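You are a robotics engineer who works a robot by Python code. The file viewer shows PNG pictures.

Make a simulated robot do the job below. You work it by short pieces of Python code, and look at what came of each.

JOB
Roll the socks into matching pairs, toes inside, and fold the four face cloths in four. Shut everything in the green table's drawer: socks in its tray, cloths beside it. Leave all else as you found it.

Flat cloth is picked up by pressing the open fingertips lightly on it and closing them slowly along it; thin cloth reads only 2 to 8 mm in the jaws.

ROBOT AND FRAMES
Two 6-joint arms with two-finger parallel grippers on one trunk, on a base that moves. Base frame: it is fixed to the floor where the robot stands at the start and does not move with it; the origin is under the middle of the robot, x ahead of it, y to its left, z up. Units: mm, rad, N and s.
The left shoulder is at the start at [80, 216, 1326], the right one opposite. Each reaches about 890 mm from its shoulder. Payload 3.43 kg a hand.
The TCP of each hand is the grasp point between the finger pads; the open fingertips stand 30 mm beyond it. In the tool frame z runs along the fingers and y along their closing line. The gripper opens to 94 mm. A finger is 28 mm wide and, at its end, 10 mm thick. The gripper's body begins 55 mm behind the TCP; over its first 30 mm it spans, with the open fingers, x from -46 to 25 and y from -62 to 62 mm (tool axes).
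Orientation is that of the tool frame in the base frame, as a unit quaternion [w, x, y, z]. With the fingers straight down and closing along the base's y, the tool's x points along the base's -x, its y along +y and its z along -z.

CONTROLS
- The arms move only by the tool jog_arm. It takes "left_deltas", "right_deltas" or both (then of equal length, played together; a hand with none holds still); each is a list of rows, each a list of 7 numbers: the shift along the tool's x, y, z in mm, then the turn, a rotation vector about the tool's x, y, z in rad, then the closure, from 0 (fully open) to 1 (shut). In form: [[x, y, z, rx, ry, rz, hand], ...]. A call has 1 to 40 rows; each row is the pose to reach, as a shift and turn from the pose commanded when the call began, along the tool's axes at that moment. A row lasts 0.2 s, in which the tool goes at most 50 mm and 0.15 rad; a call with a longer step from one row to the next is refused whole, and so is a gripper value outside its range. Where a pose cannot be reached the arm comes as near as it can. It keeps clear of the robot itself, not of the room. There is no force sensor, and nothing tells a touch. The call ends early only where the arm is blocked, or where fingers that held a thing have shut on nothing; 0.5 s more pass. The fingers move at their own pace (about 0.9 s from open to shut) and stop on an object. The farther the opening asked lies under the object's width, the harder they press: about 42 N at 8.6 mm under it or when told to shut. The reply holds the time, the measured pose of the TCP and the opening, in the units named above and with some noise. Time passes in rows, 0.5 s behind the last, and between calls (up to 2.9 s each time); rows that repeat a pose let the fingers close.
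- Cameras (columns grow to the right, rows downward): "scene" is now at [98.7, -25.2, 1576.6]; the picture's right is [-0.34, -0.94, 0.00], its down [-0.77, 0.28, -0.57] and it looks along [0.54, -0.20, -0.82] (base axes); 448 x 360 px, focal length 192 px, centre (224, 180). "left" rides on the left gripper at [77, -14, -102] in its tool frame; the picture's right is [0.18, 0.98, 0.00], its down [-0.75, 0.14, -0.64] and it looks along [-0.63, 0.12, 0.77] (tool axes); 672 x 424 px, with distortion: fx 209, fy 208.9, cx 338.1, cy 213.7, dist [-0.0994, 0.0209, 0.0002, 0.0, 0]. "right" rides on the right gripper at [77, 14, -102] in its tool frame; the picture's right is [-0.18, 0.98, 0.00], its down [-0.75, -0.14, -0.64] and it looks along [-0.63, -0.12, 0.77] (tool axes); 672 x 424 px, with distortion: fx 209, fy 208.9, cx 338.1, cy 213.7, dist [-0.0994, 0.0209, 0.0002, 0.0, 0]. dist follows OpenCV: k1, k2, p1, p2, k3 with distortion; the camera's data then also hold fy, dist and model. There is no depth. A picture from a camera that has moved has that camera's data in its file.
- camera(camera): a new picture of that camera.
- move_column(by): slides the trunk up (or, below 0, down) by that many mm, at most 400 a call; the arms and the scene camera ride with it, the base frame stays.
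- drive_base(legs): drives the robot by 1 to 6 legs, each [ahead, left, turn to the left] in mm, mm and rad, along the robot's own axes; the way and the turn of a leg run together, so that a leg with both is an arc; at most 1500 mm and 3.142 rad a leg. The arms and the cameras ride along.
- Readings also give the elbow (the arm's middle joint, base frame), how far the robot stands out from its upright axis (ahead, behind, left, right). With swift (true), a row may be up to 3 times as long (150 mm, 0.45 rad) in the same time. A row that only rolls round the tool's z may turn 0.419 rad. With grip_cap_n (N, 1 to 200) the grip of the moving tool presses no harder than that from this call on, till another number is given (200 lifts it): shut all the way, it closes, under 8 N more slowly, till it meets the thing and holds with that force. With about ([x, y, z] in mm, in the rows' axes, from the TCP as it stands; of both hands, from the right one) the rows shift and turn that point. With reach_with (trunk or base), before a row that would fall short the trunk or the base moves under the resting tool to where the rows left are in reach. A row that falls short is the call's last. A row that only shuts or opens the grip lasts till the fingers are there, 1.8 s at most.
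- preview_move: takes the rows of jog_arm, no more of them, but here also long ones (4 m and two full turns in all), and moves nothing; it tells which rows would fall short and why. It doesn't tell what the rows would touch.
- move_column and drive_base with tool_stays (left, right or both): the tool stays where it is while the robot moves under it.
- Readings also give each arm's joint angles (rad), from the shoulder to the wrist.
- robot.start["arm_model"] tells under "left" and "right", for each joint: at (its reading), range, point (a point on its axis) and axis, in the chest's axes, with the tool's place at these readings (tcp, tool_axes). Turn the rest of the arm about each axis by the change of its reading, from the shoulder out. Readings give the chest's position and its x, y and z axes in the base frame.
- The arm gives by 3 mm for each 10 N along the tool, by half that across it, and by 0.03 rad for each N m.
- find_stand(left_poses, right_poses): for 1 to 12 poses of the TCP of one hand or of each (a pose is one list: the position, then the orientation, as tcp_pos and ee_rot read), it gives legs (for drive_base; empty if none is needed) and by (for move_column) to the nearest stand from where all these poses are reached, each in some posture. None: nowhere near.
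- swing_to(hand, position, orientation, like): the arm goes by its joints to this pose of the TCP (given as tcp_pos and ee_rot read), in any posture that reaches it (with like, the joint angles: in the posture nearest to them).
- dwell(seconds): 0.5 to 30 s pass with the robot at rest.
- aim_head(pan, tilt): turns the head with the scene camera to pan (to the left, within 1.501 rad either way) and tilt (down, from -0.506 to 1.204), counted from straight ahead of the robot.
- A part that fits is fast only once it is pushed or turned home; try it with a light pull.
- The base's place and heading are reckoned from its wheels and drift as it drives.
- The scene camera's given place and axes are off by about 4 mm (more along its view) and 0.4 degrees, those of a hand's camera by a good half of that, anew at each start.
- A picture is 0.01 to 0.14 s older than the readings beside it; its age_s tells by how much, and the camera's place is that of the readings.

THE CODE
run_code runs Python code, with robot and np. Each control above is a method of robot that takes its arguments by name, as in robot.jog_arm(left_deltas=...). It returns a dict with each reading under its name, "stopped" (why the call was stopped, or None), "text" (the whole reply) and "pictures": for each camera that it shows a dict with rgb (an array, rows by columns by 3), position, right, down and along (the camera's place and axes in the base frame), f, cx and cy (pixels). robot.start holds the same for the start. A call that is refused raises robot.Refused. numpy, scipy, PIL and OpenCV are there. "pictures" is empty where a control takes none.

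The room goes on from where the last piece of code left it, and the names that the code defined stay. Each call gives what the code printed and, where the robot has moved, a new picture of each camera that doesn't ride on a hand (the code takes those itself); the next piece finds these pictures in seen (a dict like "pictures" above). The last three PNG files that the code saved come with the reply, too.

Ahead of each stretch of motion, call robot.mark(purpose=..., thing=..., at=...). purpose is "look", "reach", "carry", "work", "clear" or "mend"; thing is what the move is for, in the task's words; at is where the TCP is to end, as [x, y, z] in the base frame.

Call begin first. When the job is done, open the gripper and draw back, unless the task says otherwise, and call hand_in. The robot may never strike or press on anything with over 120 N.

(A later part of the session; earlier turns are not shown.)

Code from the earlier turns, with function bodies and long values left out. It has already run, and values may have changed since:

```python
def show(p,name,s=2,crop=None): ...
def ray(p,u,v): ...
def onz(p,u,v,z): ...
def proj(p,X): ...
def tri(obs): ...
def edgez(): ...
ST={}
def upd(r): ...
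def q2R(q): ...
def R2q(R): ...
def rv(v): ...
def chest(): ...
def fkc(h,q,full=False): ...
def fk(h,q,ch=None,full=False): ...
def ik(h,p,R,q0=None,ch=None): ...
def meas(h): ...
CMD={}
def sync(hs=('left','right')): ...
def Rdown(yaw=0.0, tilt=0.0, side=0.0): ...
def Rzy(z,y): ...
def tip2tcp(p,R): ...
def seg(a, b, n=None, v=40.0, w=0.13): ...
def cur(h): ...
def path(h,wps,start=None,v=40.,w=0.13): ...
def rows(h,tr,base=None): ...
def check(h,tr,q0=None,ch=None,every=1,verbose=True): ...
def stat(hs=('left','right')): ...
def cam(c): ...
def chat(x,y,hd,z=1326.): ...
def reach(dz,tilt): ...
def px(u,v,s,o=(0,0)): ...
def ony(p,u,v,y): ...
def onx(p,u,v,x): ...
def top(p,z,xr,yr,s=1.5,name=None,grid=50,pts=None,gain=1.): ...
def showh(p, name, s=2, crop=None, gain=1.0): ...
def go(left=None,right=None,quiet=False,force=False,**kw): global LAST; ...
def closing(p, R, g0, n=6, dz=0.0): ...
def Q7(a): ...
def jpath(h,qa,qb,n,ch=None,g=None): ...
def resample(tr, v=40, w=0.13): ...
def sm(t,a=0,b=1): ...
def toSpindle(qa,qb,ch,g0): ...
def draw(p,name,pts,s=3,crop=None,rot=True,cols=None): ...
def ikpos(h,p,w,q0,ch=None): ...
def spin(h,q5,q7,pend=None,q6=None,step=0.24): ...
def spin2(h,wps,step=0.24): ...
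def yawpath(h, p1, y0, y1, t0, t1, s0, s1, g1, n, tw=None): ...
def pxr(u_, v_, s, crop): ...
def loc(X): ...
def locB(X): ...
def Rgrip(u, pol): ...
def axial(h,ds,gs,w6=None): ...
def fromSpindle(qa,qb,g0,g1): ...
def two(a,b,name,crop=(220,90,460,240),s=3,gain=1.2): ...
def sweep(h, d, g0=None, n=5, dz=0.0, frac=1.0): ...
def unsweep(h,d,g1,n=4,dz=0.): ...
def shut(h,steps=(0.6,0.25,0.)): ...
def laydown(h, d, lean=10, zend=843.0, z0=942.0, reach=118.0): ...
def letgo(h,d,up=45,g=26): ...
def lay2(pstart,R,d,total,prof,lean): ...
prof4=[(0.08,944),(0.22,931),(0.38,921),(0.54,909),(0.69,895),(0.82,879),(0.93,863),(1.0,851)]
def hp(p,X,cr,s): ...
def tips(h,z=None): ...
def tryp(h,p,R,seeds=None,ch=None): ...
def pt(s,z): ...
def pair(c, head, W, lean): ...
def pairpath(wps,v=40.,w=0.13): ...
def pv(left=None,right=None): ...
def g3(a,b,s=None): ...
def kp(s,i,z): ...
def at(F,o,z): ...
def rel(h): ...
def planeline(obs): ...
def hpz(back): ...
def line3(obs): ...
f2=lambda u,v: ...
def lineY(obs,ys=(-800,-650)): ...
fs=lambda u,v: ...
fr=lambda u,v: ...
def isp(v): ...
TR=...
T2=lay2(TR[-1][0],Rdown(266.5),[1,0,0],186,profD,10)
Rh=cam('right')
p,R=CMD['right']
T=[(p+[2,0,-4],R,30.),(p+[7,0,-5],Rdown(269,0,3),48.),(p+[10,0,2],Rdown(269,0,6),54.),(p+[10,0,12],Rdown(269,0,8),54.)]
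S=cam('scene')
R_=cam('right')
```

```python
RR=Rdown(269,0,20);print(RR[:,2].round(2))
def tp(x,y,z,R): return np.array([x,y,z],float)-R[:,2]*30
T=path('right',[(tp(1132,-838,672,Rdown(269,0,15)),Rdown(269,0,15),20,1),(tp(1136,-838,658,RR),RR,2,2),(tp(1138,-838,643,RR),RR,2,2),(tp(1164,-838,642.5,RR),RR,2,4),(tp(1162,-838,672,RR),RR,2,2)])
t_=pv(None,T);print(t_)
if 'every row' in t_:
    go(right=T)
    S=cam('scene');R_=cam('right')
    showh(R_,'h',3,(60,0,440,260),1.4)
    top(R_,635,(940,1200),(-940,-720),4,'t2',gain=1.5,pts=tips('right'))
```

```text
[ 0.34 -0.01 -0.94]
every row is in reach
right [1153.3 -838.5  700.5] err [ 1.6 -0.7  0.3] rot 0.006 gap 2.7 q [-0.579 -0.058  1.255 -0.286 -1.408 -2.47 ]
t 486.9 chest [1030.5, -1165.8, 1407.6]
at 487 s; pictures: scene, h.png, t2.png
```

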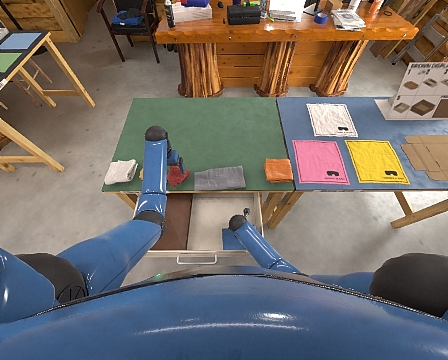

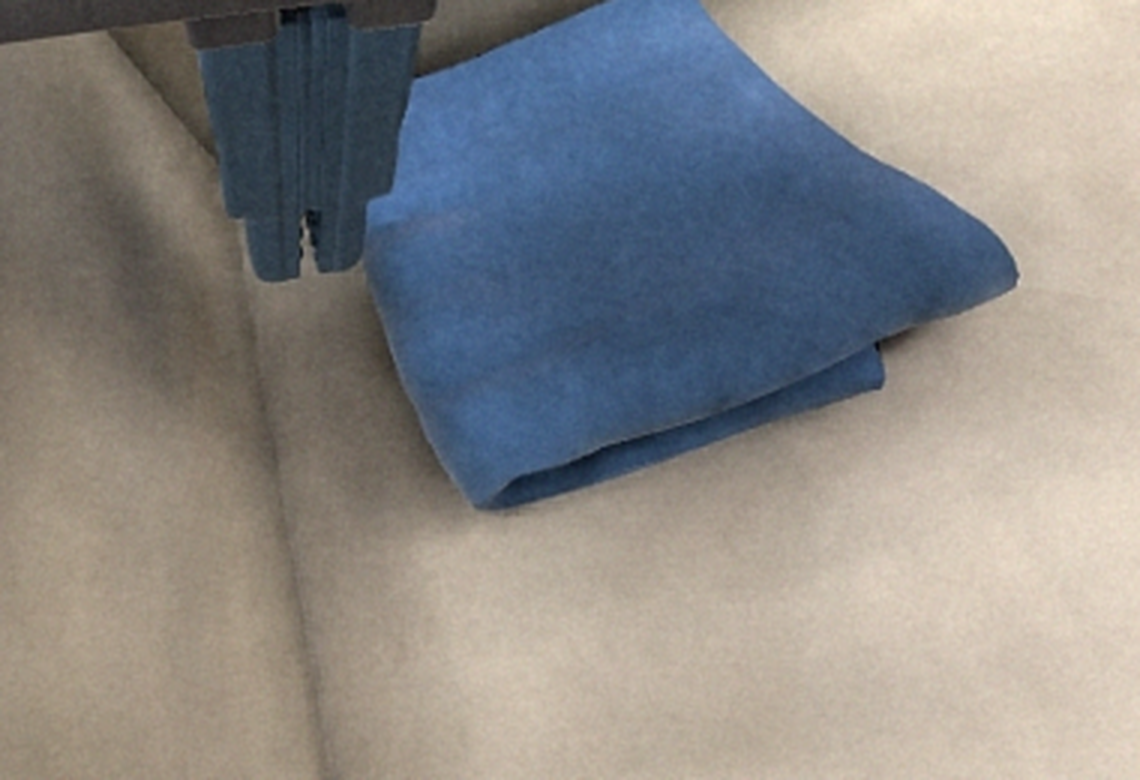

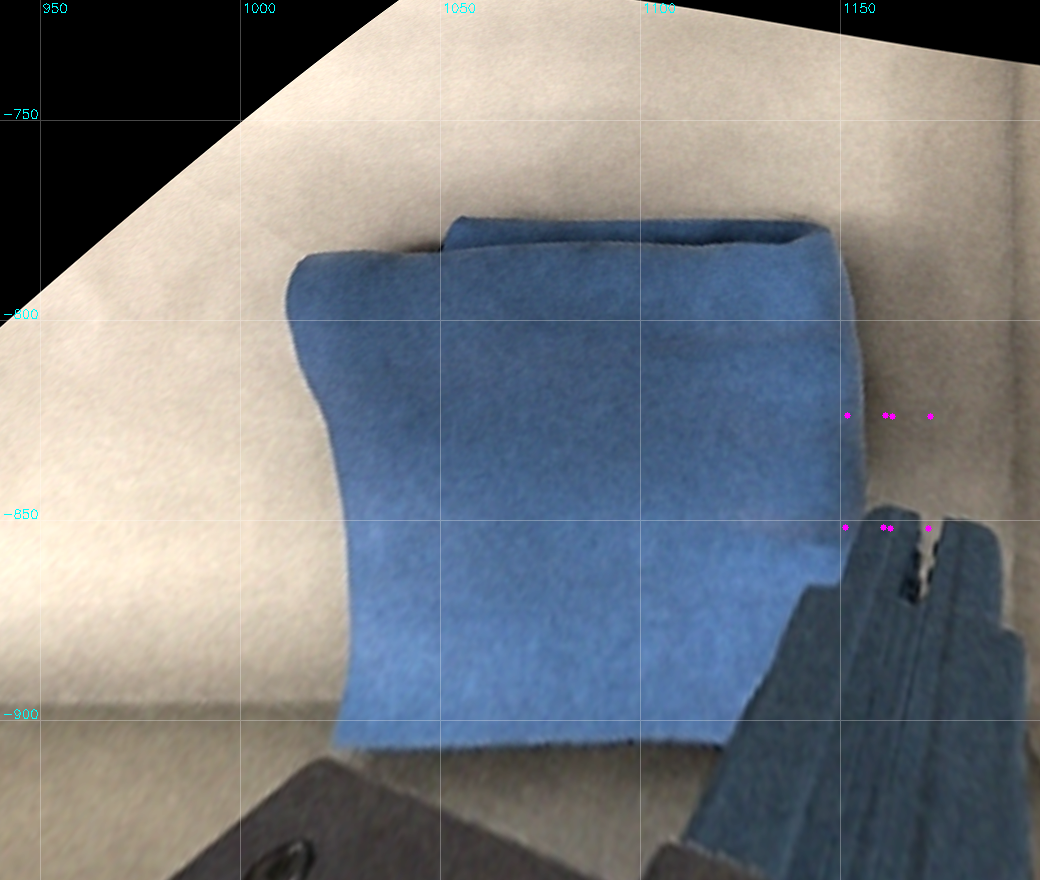

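```python
T=path('right',[(tp(1138,-815,664,RR),RR,2,1),(tp(1135,-808,650,RR),RR,2,1),(tp(1136,-808,639.5,RR),RR,2,1),(tp(1163,-808,639,RR),RR,2,4),(tp(1162,-815,672,RR),RR,2,2)])
go(right=T)
S=cam('scene');R_=cam('right')
showh(R_,'h',3,(60,0,440,260),1.4)
top(R_,635,(940,1200),(-940,-720),4,'t2',gain=1.5,pts=tips('right'))
```

```text
right [1152.9 -815.5  700. ] err [ 1.2 -0.7 -0.2] rot 0.006 gap 2.7 q [-0.541  0.     1.189 -0.295 -1.391 -2.503]
t 489.1 chest [1030.5, -1165.9, 1407.6]
at 489 s; pictures: scene, h.png, t2.png
```

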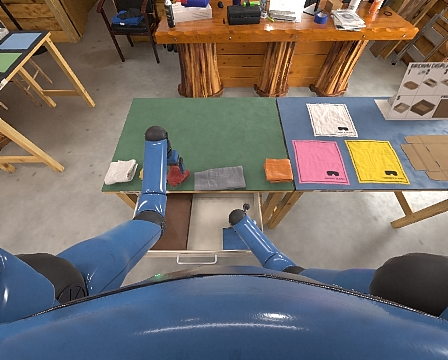

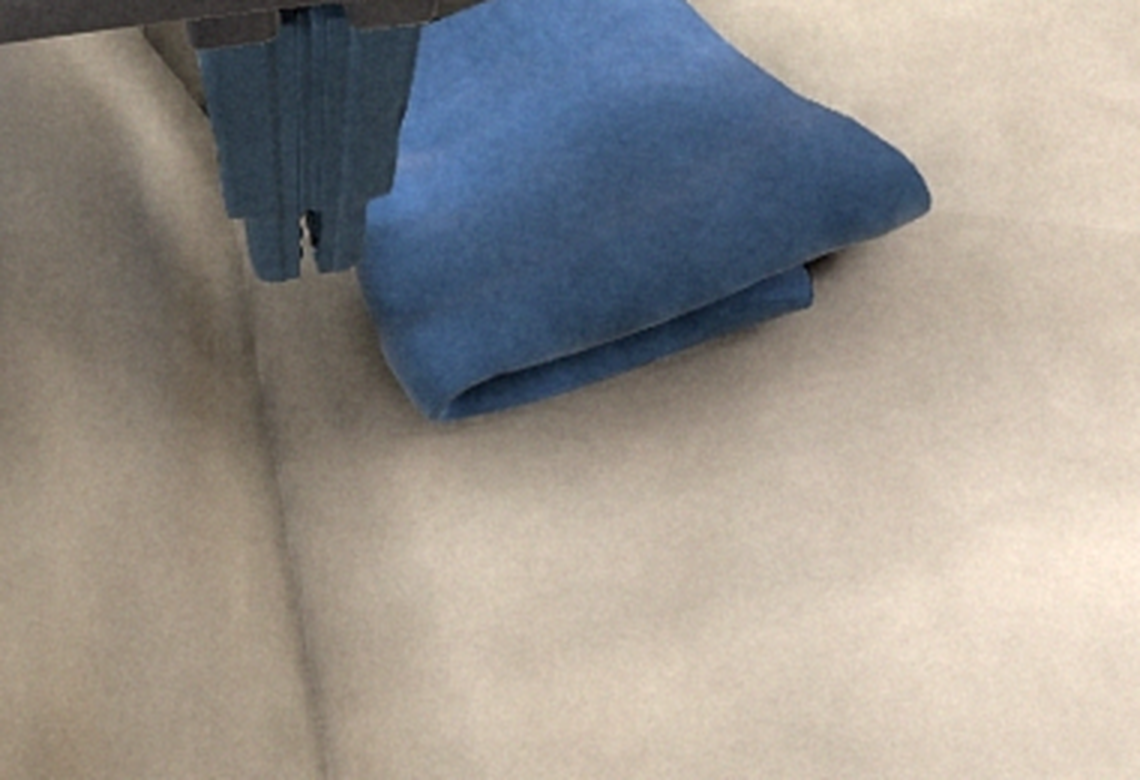

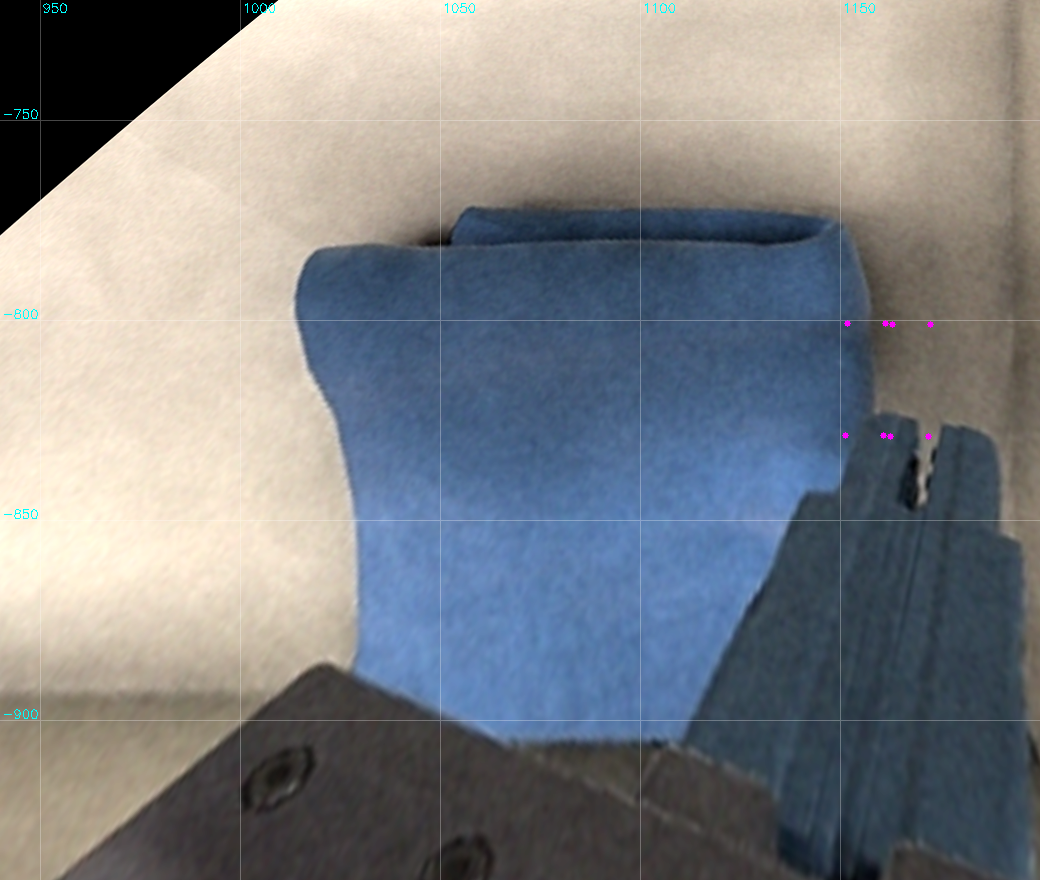

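```python
RP=Rdown(269,0,8)
T=path('right',[(tp(1100,-828,682,Rdown(269,0,14)),Rdown(269,0,14),20,2),(tp(1035,-835,672,RP),RP,30,2),(tp(1023,-835,650,RP),RP,30,1)])
t_=pv(None,T);print(t_)
go(right=T)
S=cam('scene');R_=cam('right')
showh(R_,'h',4,(240,20,520,230),1.4)
top(R_,628,(960,1200),(-940,-740),4,'t2',gain=1.5,pts=tips('right'))
```

```text
every row is in reach
right [1020.1 -835.5  679.9] err [ 1.3 -0.6  0.2] rot 0.003 gap 30.3 q [-0.794  0.143  0.979 -0.099 -1.227 -2.295]
t 490.6 chest [1030.6, -1165.4, 1407.6]
at 491 s; pictures: scene, h.png, t2.png
```

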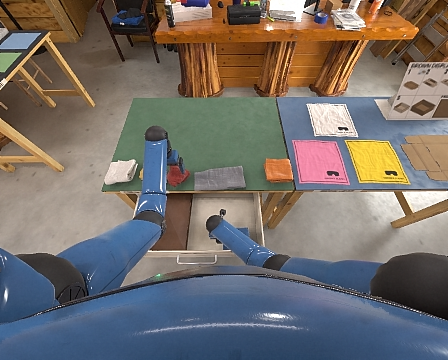

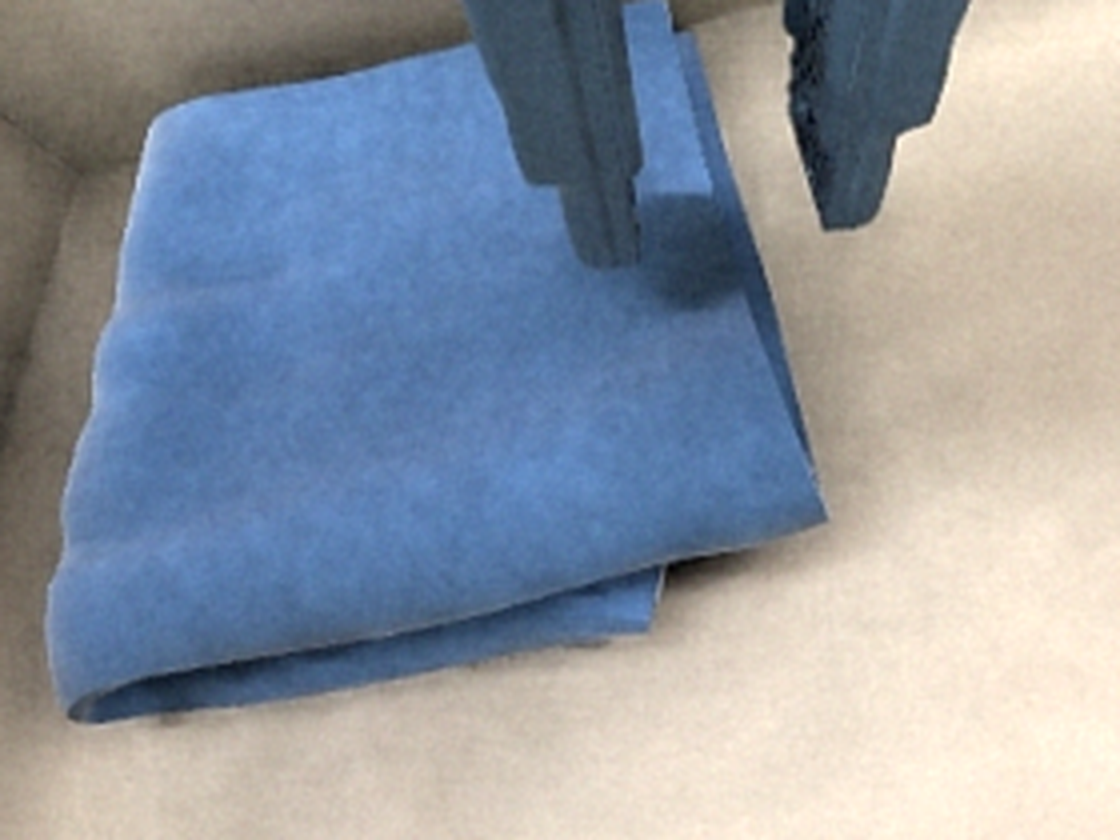

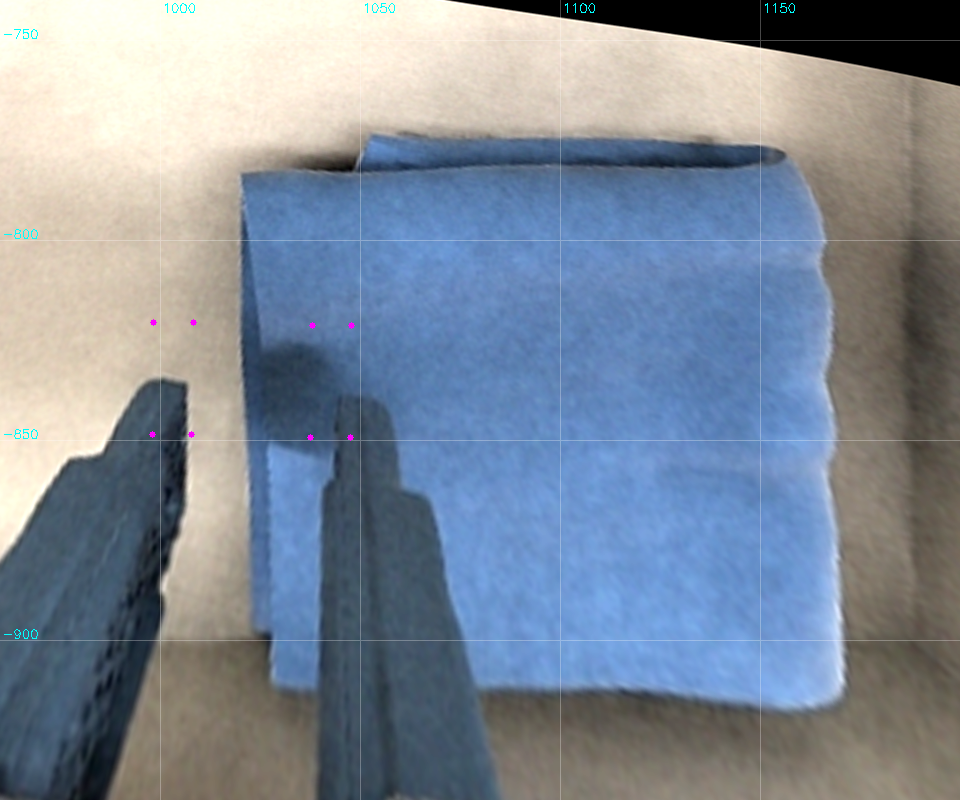

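```python
T=path('right',[(tp(1023.5,-835,632,RP),RP,30,1),(tp(1024,-835,618,RP),RP,30,2)])
go(right=T)
R_=cam('right');showh(R_,'h',4,(240,20,520,230),1.4)
```

```text
right [1020.8 -835.2  649.5] err [ 1.  -0.3  1.8] rot 0.005 gap 30.6 q [-0.791  0.229  0.738 -0.108 -1.073 -2.279]
t 491.5 chest [1030.5, -1166.4, 1407.8]
at 491 s; pictures: scene, h.png
```

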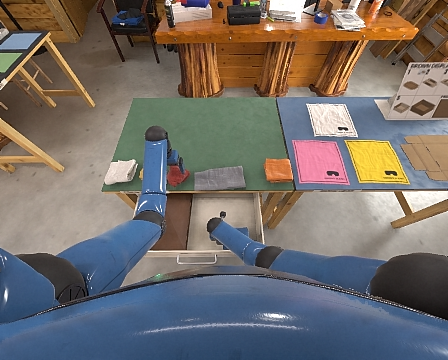

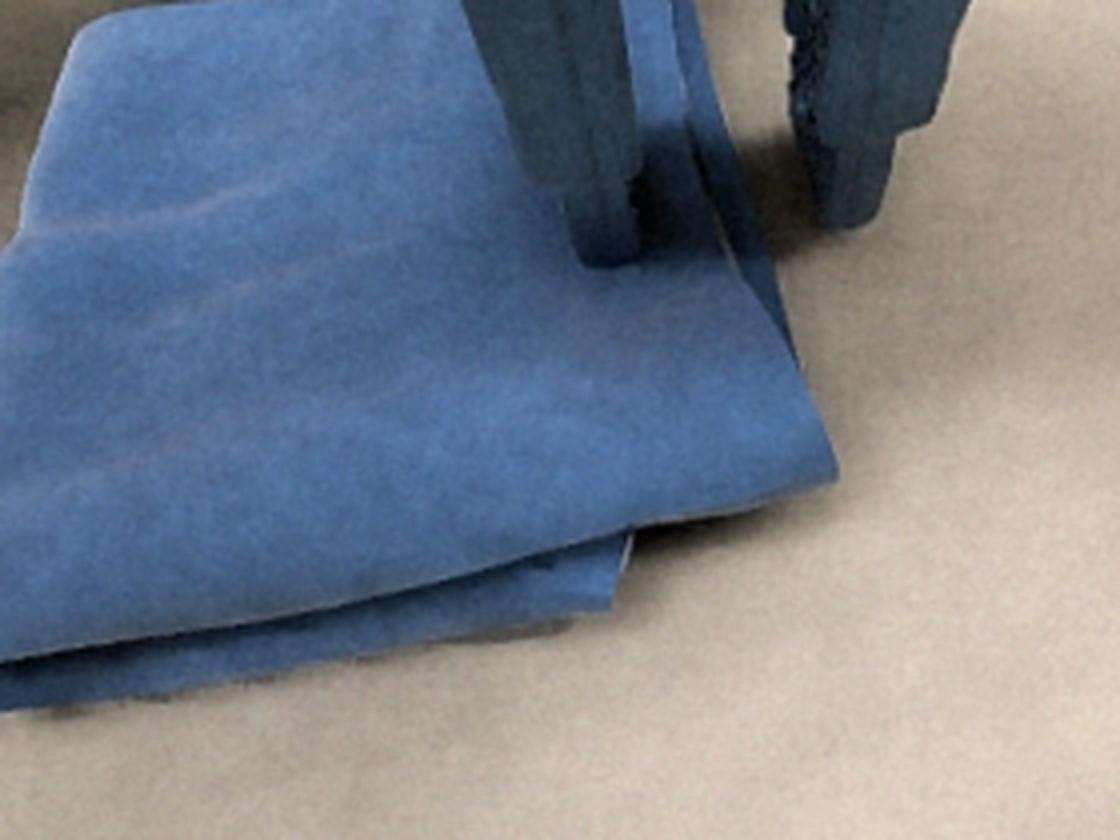

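```python
p,R=CMD['right']
T=[(p+[3,0,0],R,22.),(p+[6.5,0,0],R,14.),(p+[10,0,0],R,6.),(p+[10,0,0],R,0.)]
go(right=T)
R4=cam('right');showh(R4,'h0',4,(240,20,520,230),1.4)
if ST['right_finger_gap']>2:
    p,R=CMD['right']
    go(right=[(p+[4,0,12],R,0.),(p+[16,0,20],Rdown(269,0,4),0.),(p+[30,0,18],Rdown(269,0,0),0.),(p+[38,0,14],Rdown(269,0,-3),0.)])
    R_=cam('right');showh(R_,'h',4,(240,20,520,230),1.4)
    top(R_,622,(960,1220),(-940,-740),4,'t2',gain=1.5,pts=tips('right'))
```

```text
right [1028.5 -834.1  650.2] err [-1.3  0.8  2.5] rot 0.001 gap 8.4 q [-0.773  0.204  0.778 -0.11  -1.084 -2.295]
t 497.2 chest [1030.2, -1166.5, 1407.7]
right [1069.  -835.1  661.8] err [ 1.2 -0.2  0.1] rot 0.005 gap 3.3 q [-0.59   0.     1.094  0.047 -1.068 -2.555]
t 500.0 chest [1030.6, -1165.6, 1407.6]
at 500 s; pictures: scene, h0.png, h.png, t2.png
```

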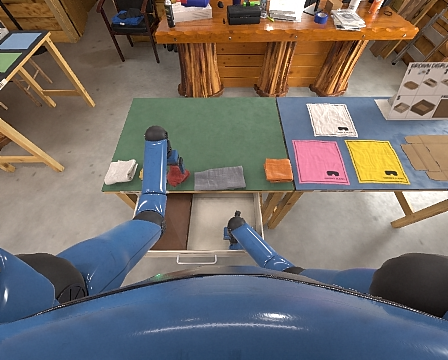

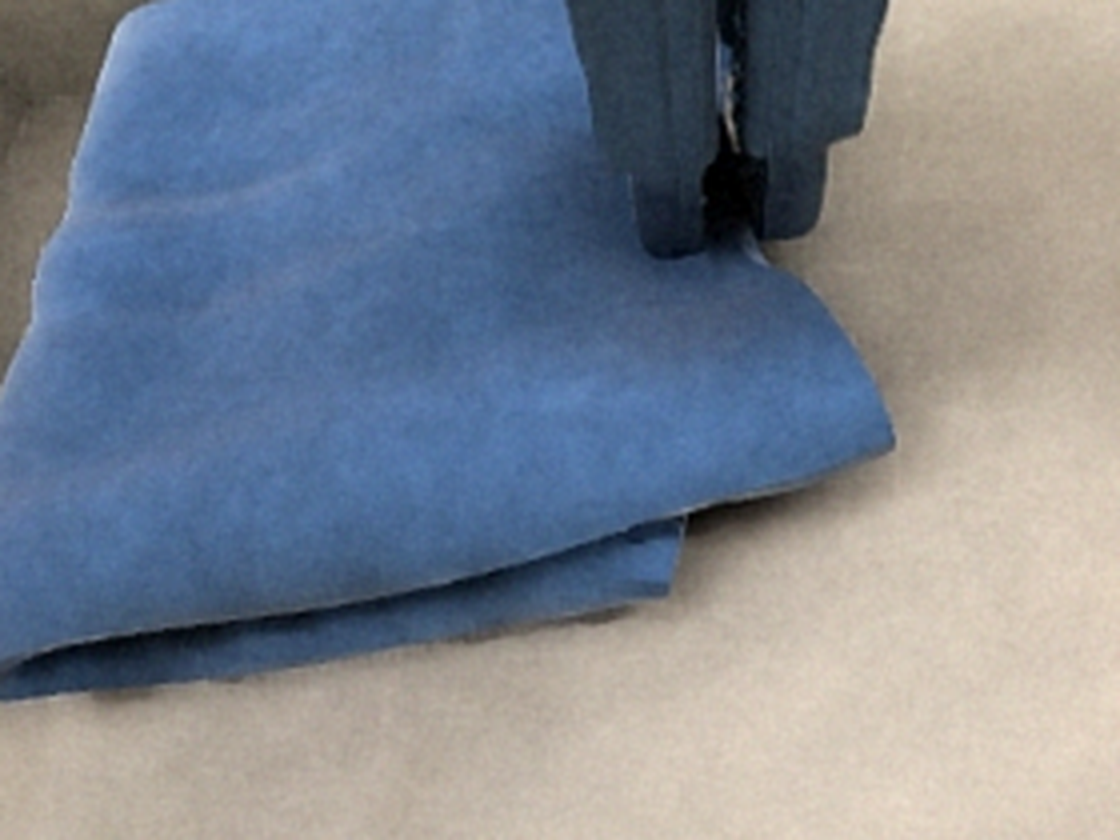

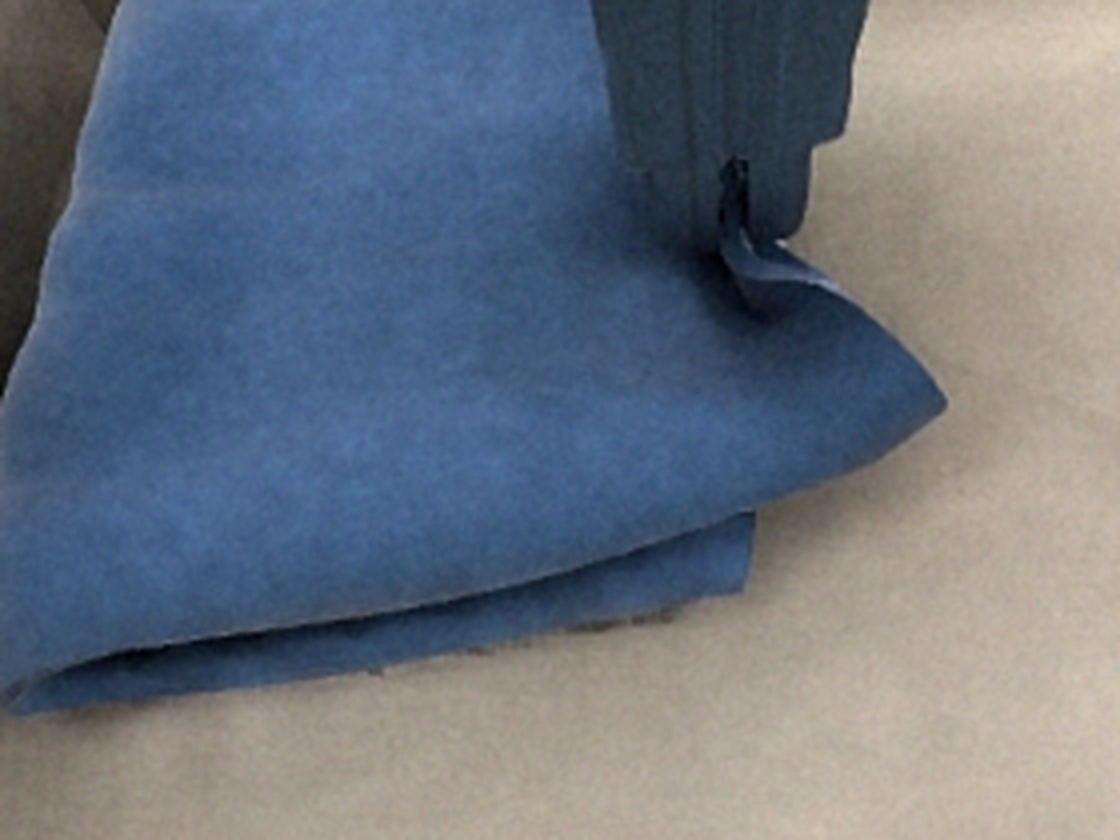

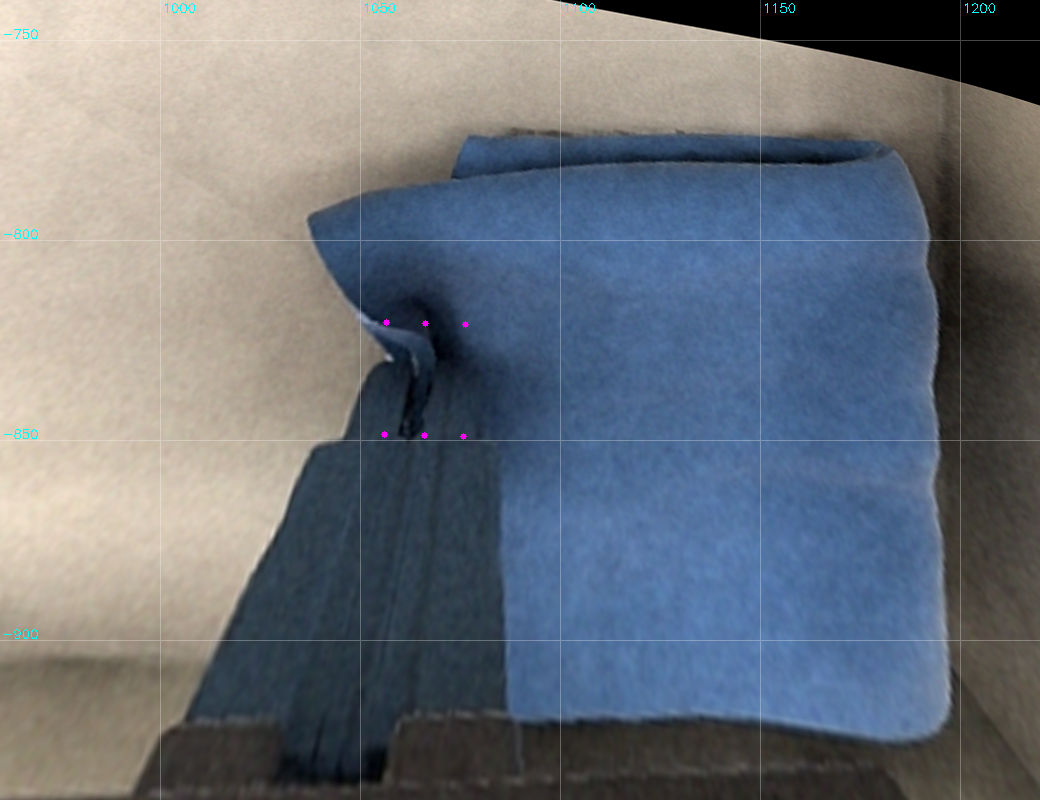

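```python
p,R=CMD['right']
go(right=[(p+[12,1,0],R,0.),(p+[24,2,0],R,0.),(p+[32,3,0],R,0.),(p+[38,3,0],R,0.)])
R_=cam('right');showh(R_,'h',4,(240,20,520,230),1.4)
top(R_,622,(980,1240),(-940,-740),4,'t2',gain=1.5,pts=tips('right'))
```

```text
right [1106.9 -832.2  661.4] err [ 1.1 -0.3 -0.3] rot 0.007 gap 3.3 q [-0.475 -0.047  1.145  0.049 -1.077 -2.672]
t 501.1 chest [1030.5, -1165.7, 1407.6]
at 501 s; pictures: scene, h.png, t2.png
```

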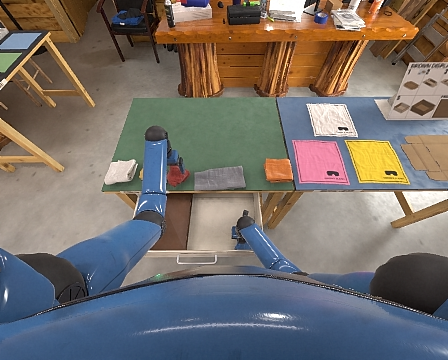

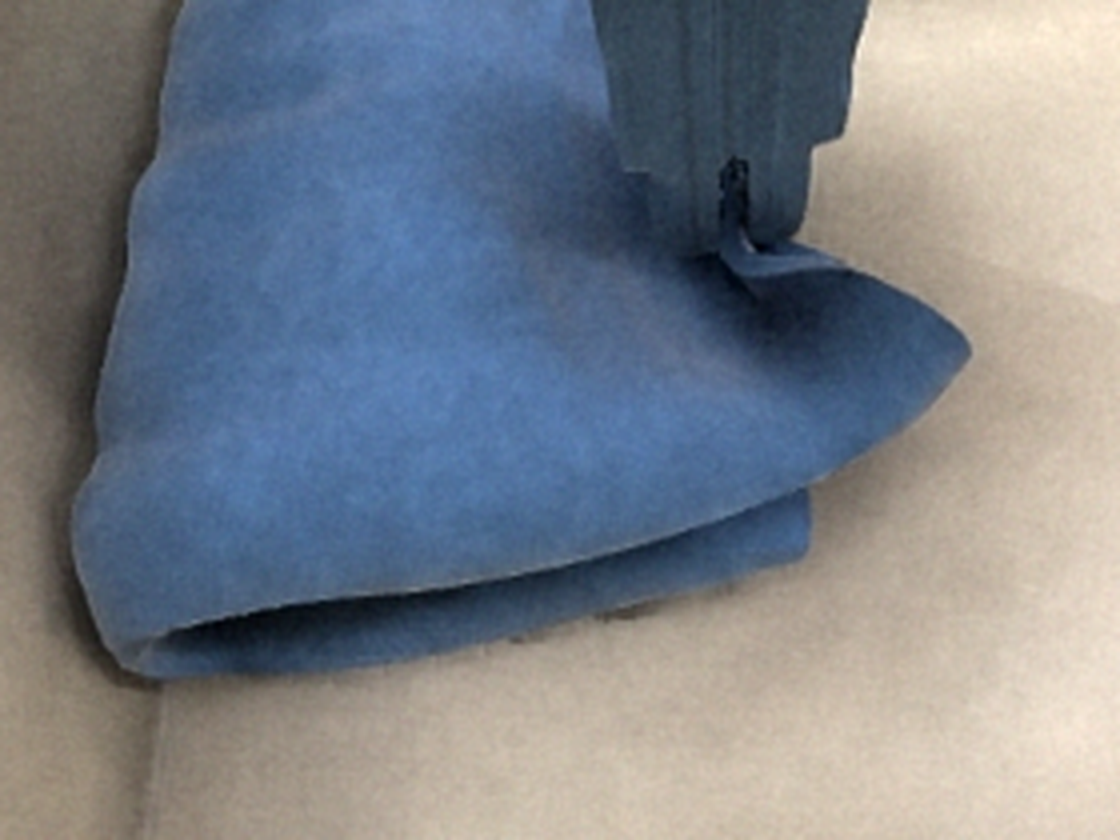

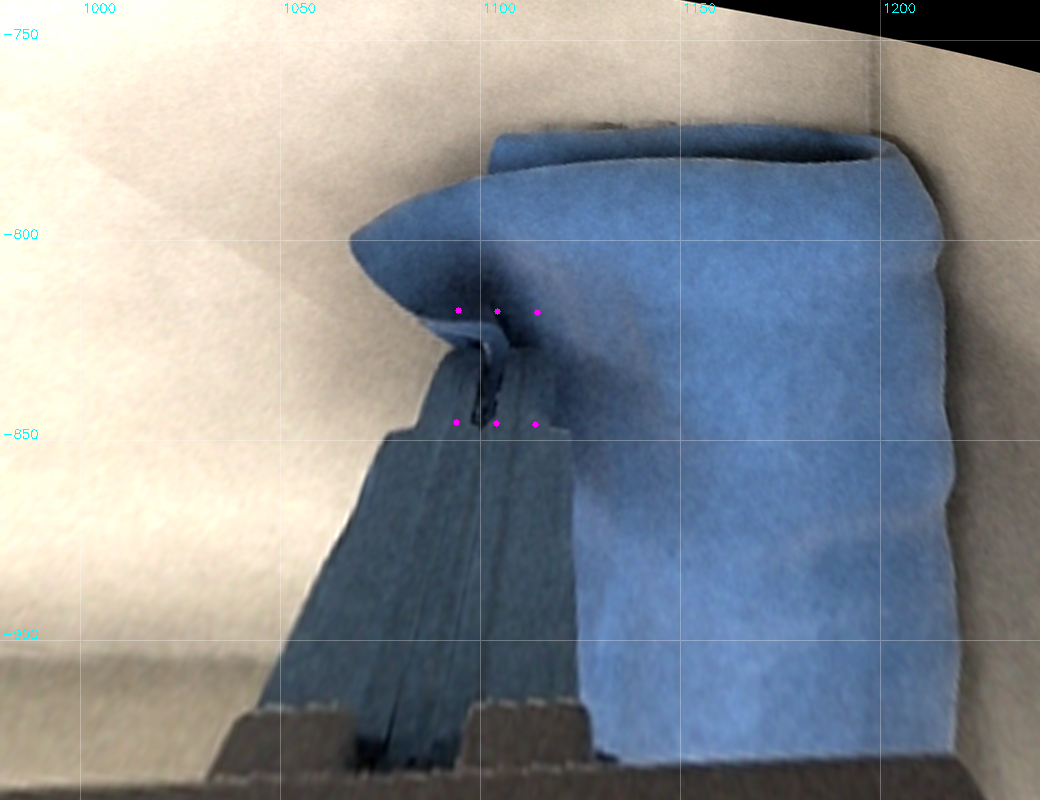

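```python
robot.mark(purpose='mend',thing='blue face cloth: take it by the crease to lay it the other way',at=[1106,-835,650])
p,R=CMD['right']
T=[(p+[-20,0,0],R,0.),(p+[-48,1,-1],R,0.),(p+[-76,2,-2],R,0.),(p+[-98,2,-3],R,0.),(p+[-102,2,-2],R,14.),(p+[-110,2,2],R,28.),(p+[-112,2,24],R,32.)]
RC=Rdown(269,0,-15);print(RC[:,2].round(2))
T+=path('right',[(tp(1050,-834,680,Rdown(269,0,-9)),Rdown(269,0,-9),32),(tp(1106,-836,662,RC),RC,32)],start=T[-1])
t_=pv(None,T);print(t_)
go(right=T)
S=cam('scene');R_=cam('right');showh(R_,'h',4,(180,20,460,230),1.4)
top(R_,624,(940,1200),(-940,-740),4,'t2',gain=1.5,pts=tips('right'))
```

```text
[-0.26  0.   -0.97]
every row is in reach
right [1114.8 -836.4  690.8] err [ 1.  -0.3 -0.2] rot 0.004 gap 31.5 q [-0.307 -0.152  1.332  0.281 -1.114 -2.941]
t 504.0 chest [1030.6, -1165.8, 1407.6]
at 504 s; pictures: scene, h.png, t2.png
```

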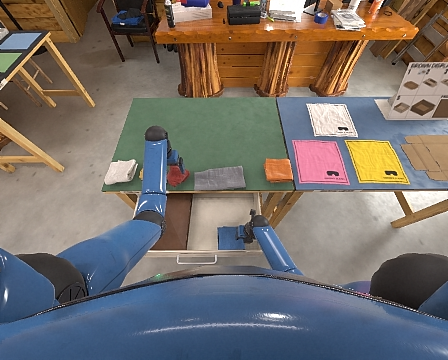

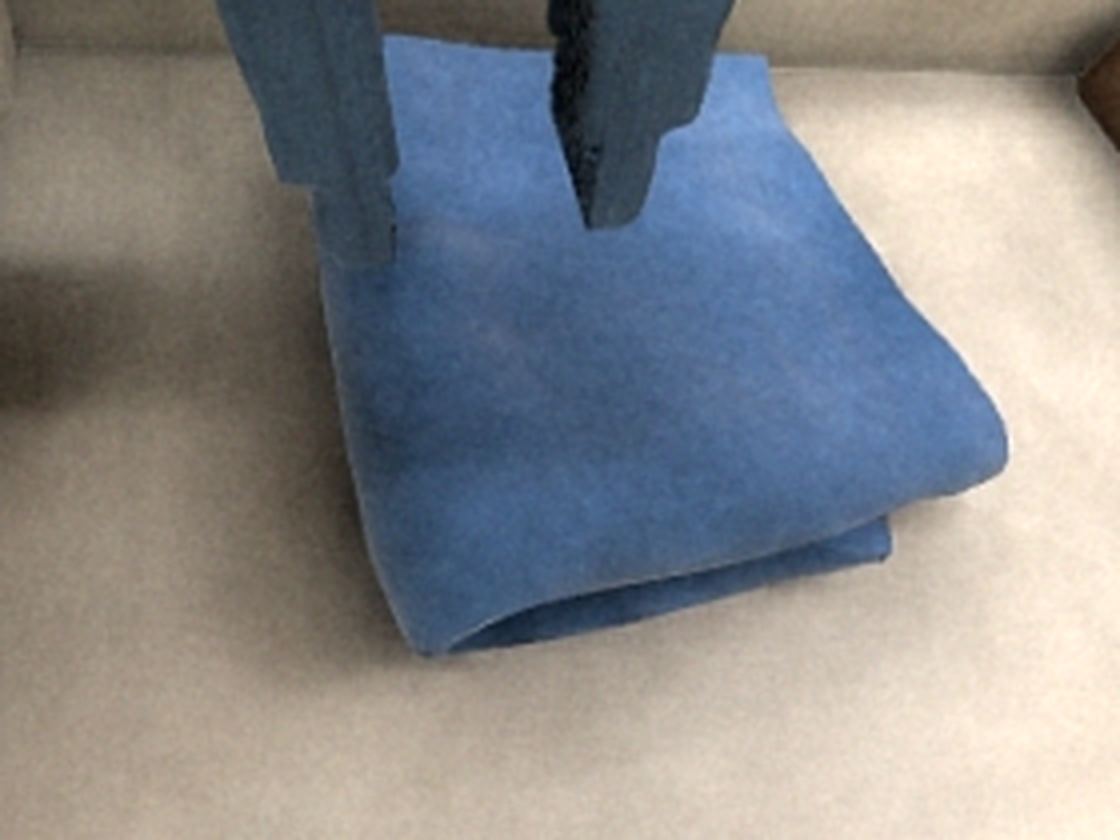

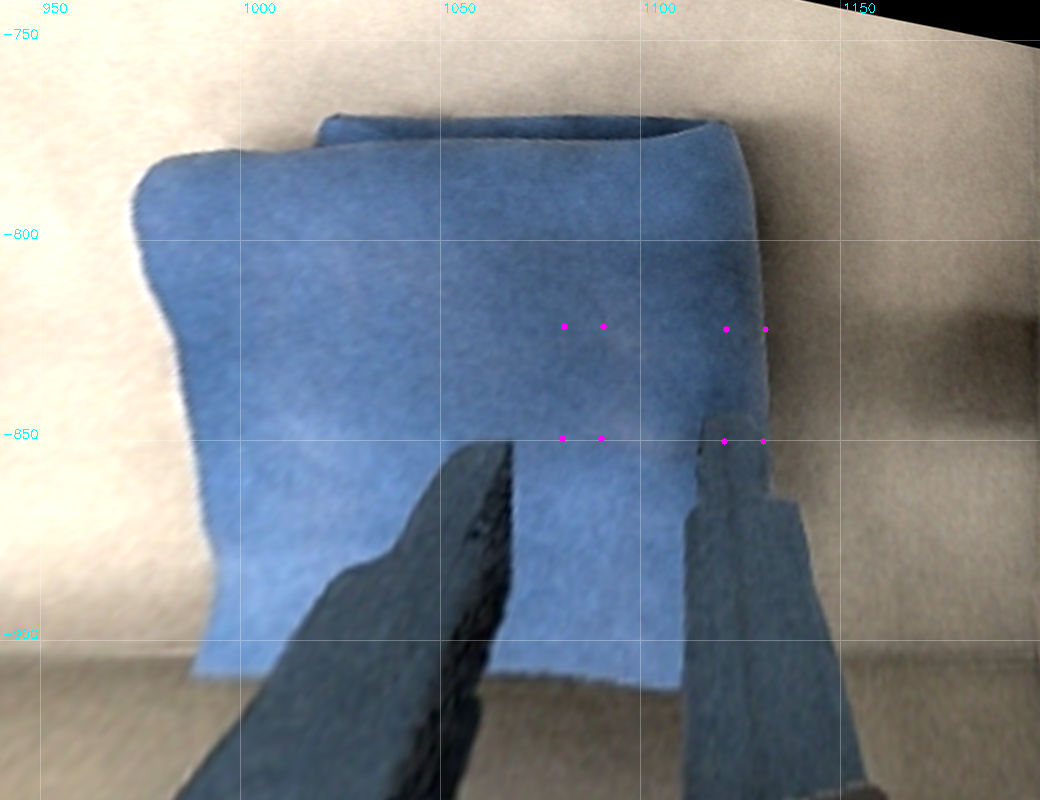

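```python
RC=Rdown(271,0,-10)
T=path('right',[(tp(1119,-838,644,RC),RC,34,1),(tp(1120,-838,630,RC),RC,34,1),(tp(1120,-838,620,RC),RC,34,1)])
go(right=T)
R4=cam('right');showh(R4,'h0',4,(180,20,460,230),1.4)
p,R=CMD['right']
go(right=[(p+[-3,0,0],R,24.),(p+[-6.5,0,0],R,14.),(p+[-9.5,0,0],R,4.),(p+[-9.5,0,0],R,0.)])
R5=cam('right');showh(R5,'h',4,(180,20,460,230),1.4)
```

```text
right [1126.2 -837.8  651.4] err [1.  0.1 1.9] rot 0.003 gap 34.8 q [-0.33  -0.082  1.133  0.197 -1.009 -2.934]
t 504.8 chest [1030.3, -1165.9, 1407.7]
right [1116.8 -836.8  653.2] err [1.1 1.1 3.7] rot 0.005 gap 7.8 q [-0.365 -0.077  1.134  0.19  -1.005 -2.894]
t 510.5 chest [1030.6, -1166.4, 1407.6]
at 511 s; pictures: scene, h0.png, h.png
```

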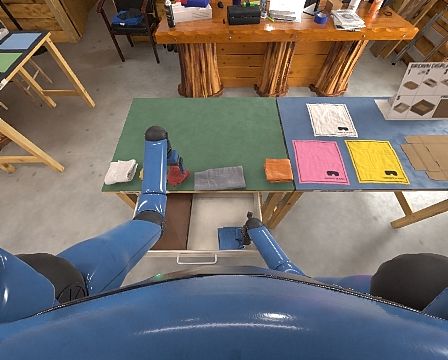

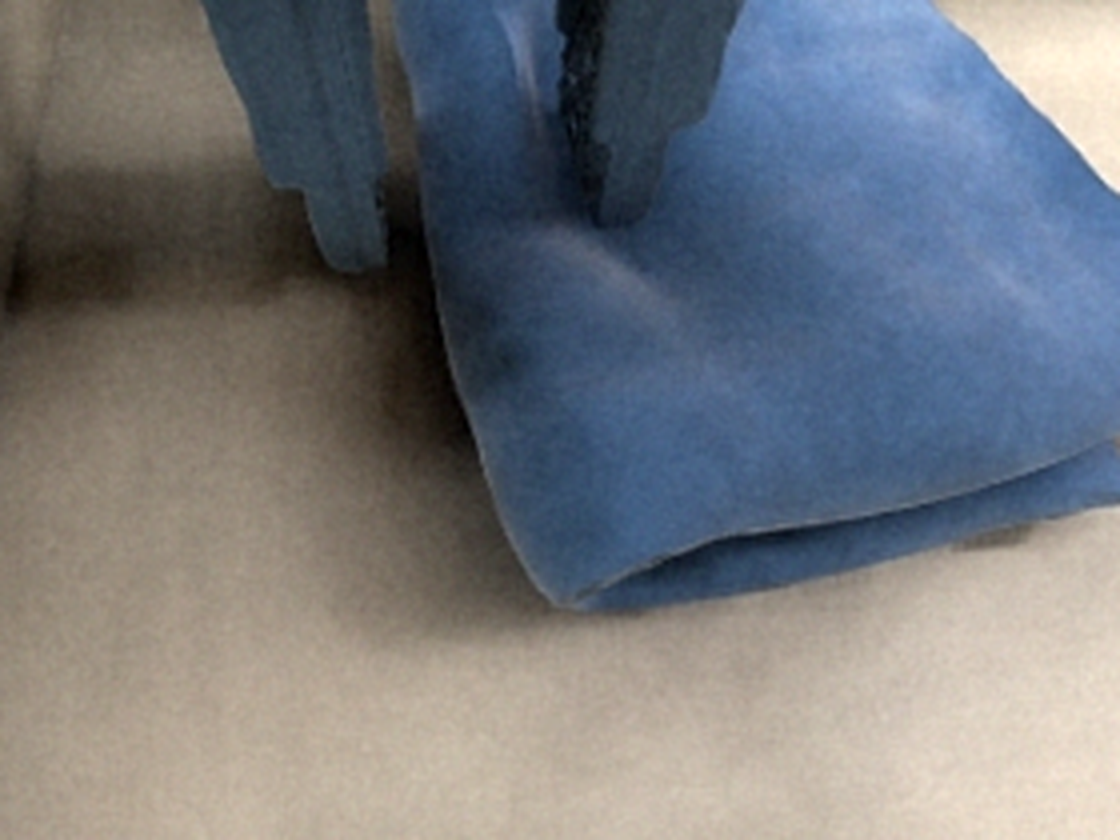

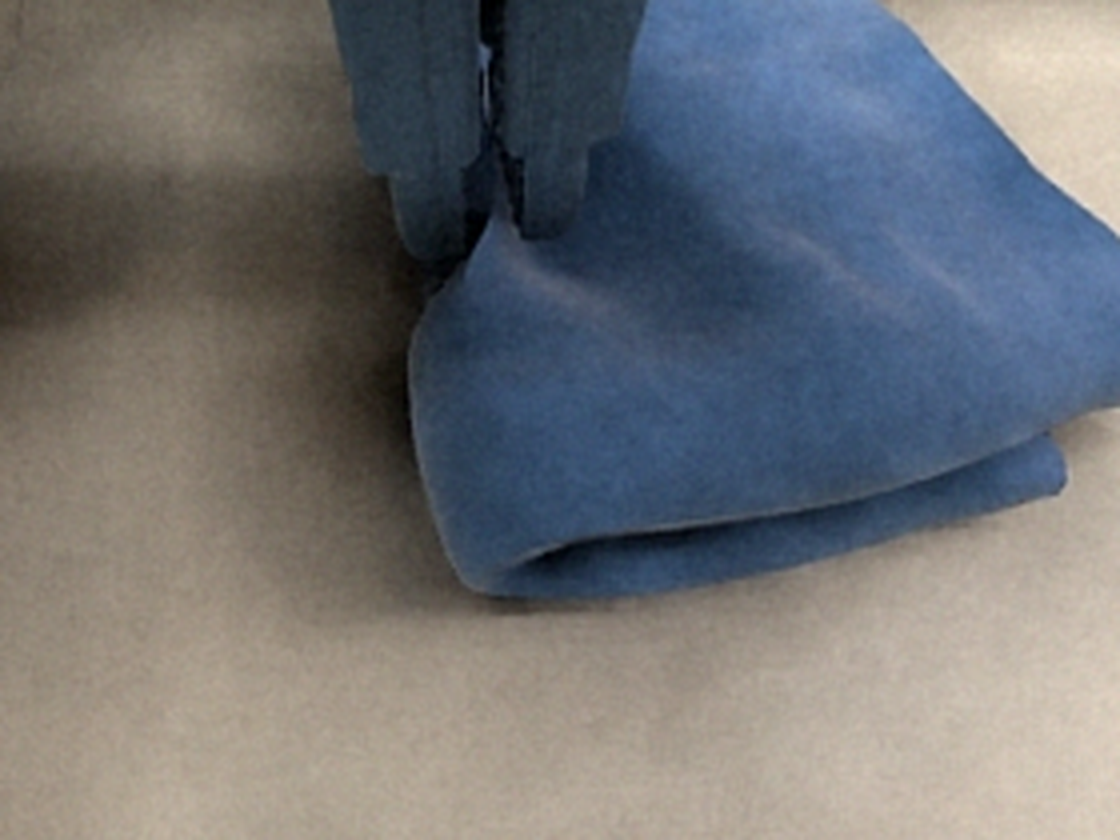

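```python
T=path('right',[([1113,-837,680],Rdown(271,0,-7),0,1),([1112,-836,722],Rdown(271,0,-3),0,1),([1120,-835,760],Rdown(271),0,1),([1132,-835,782],Rdown(271),0,1)])
go(right=T)
S=cam('scene');R_=cam('right');L=cam('left');showh(R_,'h',3,(180,0,560,260),1.3)
show(S,'s',12,(215,205,275,260))
T2=lay2(CMD['right'][0],Rdown(271),[-1,0,0],182,[(a,z-802+616) for a,z in prof4],8);check('right',T2);print(pv(None,T2))
```

```text
right [1133.  -835.3  781.9] err [ 1.  -0.3 -0.1] rot 0.004 gap 6.9 q [-0.424 -0.206  1.71   0.005 -1.506 -2.738]
t 511.8 chest [1030.7, -1165.8, 1407.6]
right n 8 maxerr 0.0 at 7 min [-0.91 -0.17  0.47 -0.1  -1.44 -2.67] max [-0.49  0.43  1.6  -0.02 -1.02 -2.19] end [-0.91  0.43  0.47 -0.1  -1.02 -2.19] maxstep 0.27
every row is in reach
at 513 s; pictures: scene, h.png, s.png
```

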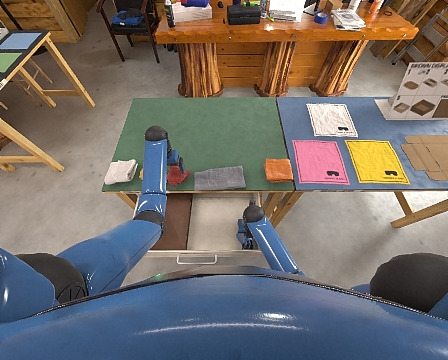

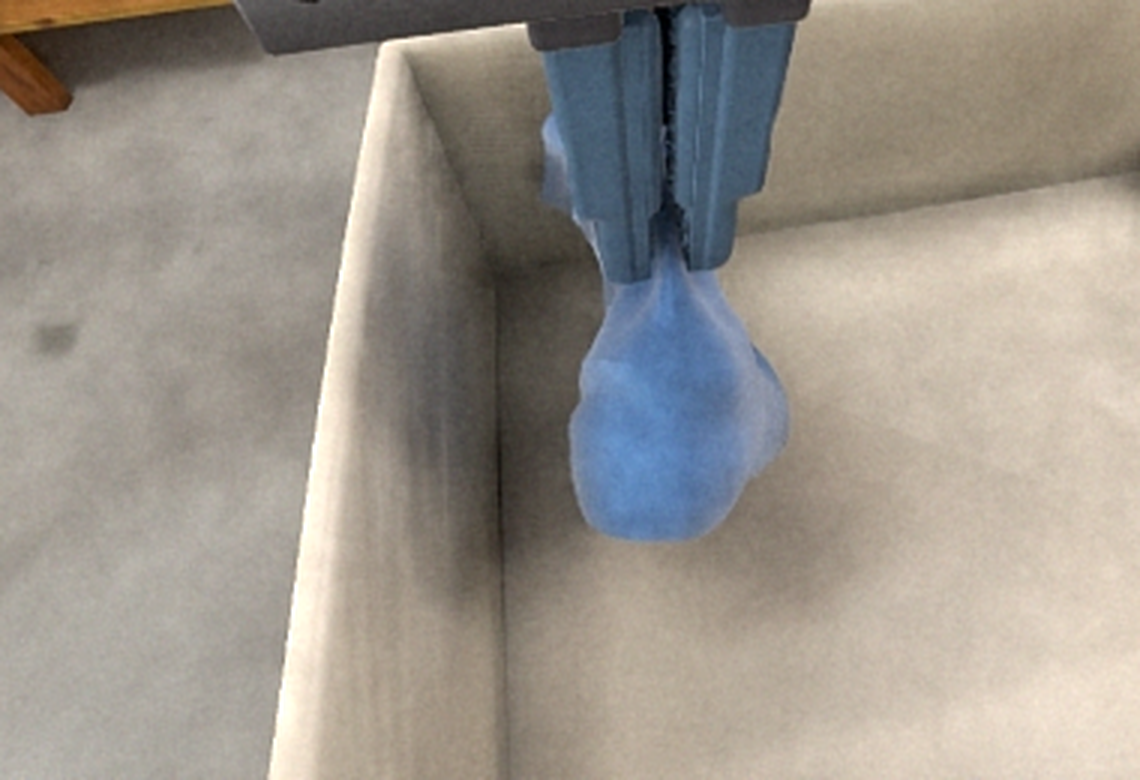

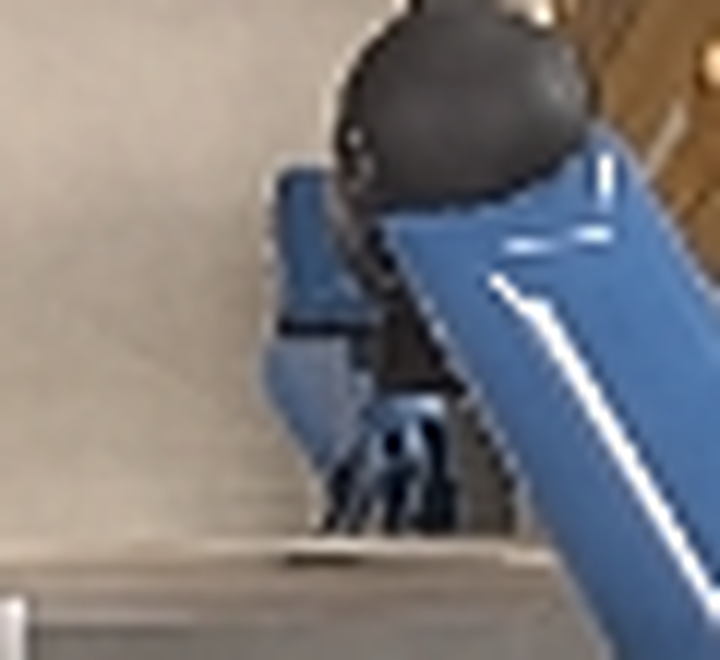

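```python
robot.mark(purpose='mend',thing='blue face cloth: lay it with the long half underneath',at=[950,-835,665])
go(right=T2)
S=cam('scene');R_=cam('right');showh(R_,'h',4,(260,20,540,230),1.4)
top(R_,624,(880,1140),(-940,-740),4,'t2',gain=1.4,pts=tips('right'))
top(S,624,(860,1160),(-940,-700),3,'t')
```

```text
right [ 950.6 -835.5  664.9] err [ 0.6 -0.5 -0.1] rot 0.004 gap 6.9 q [-0.915  0.421  0.489 -0.098 -1.023 -2.196]
t 515.3 chest [1030.6, -1165.7, 1407.6]
at 515 s; pictures: scene, h.png, t2.png, t.png
```

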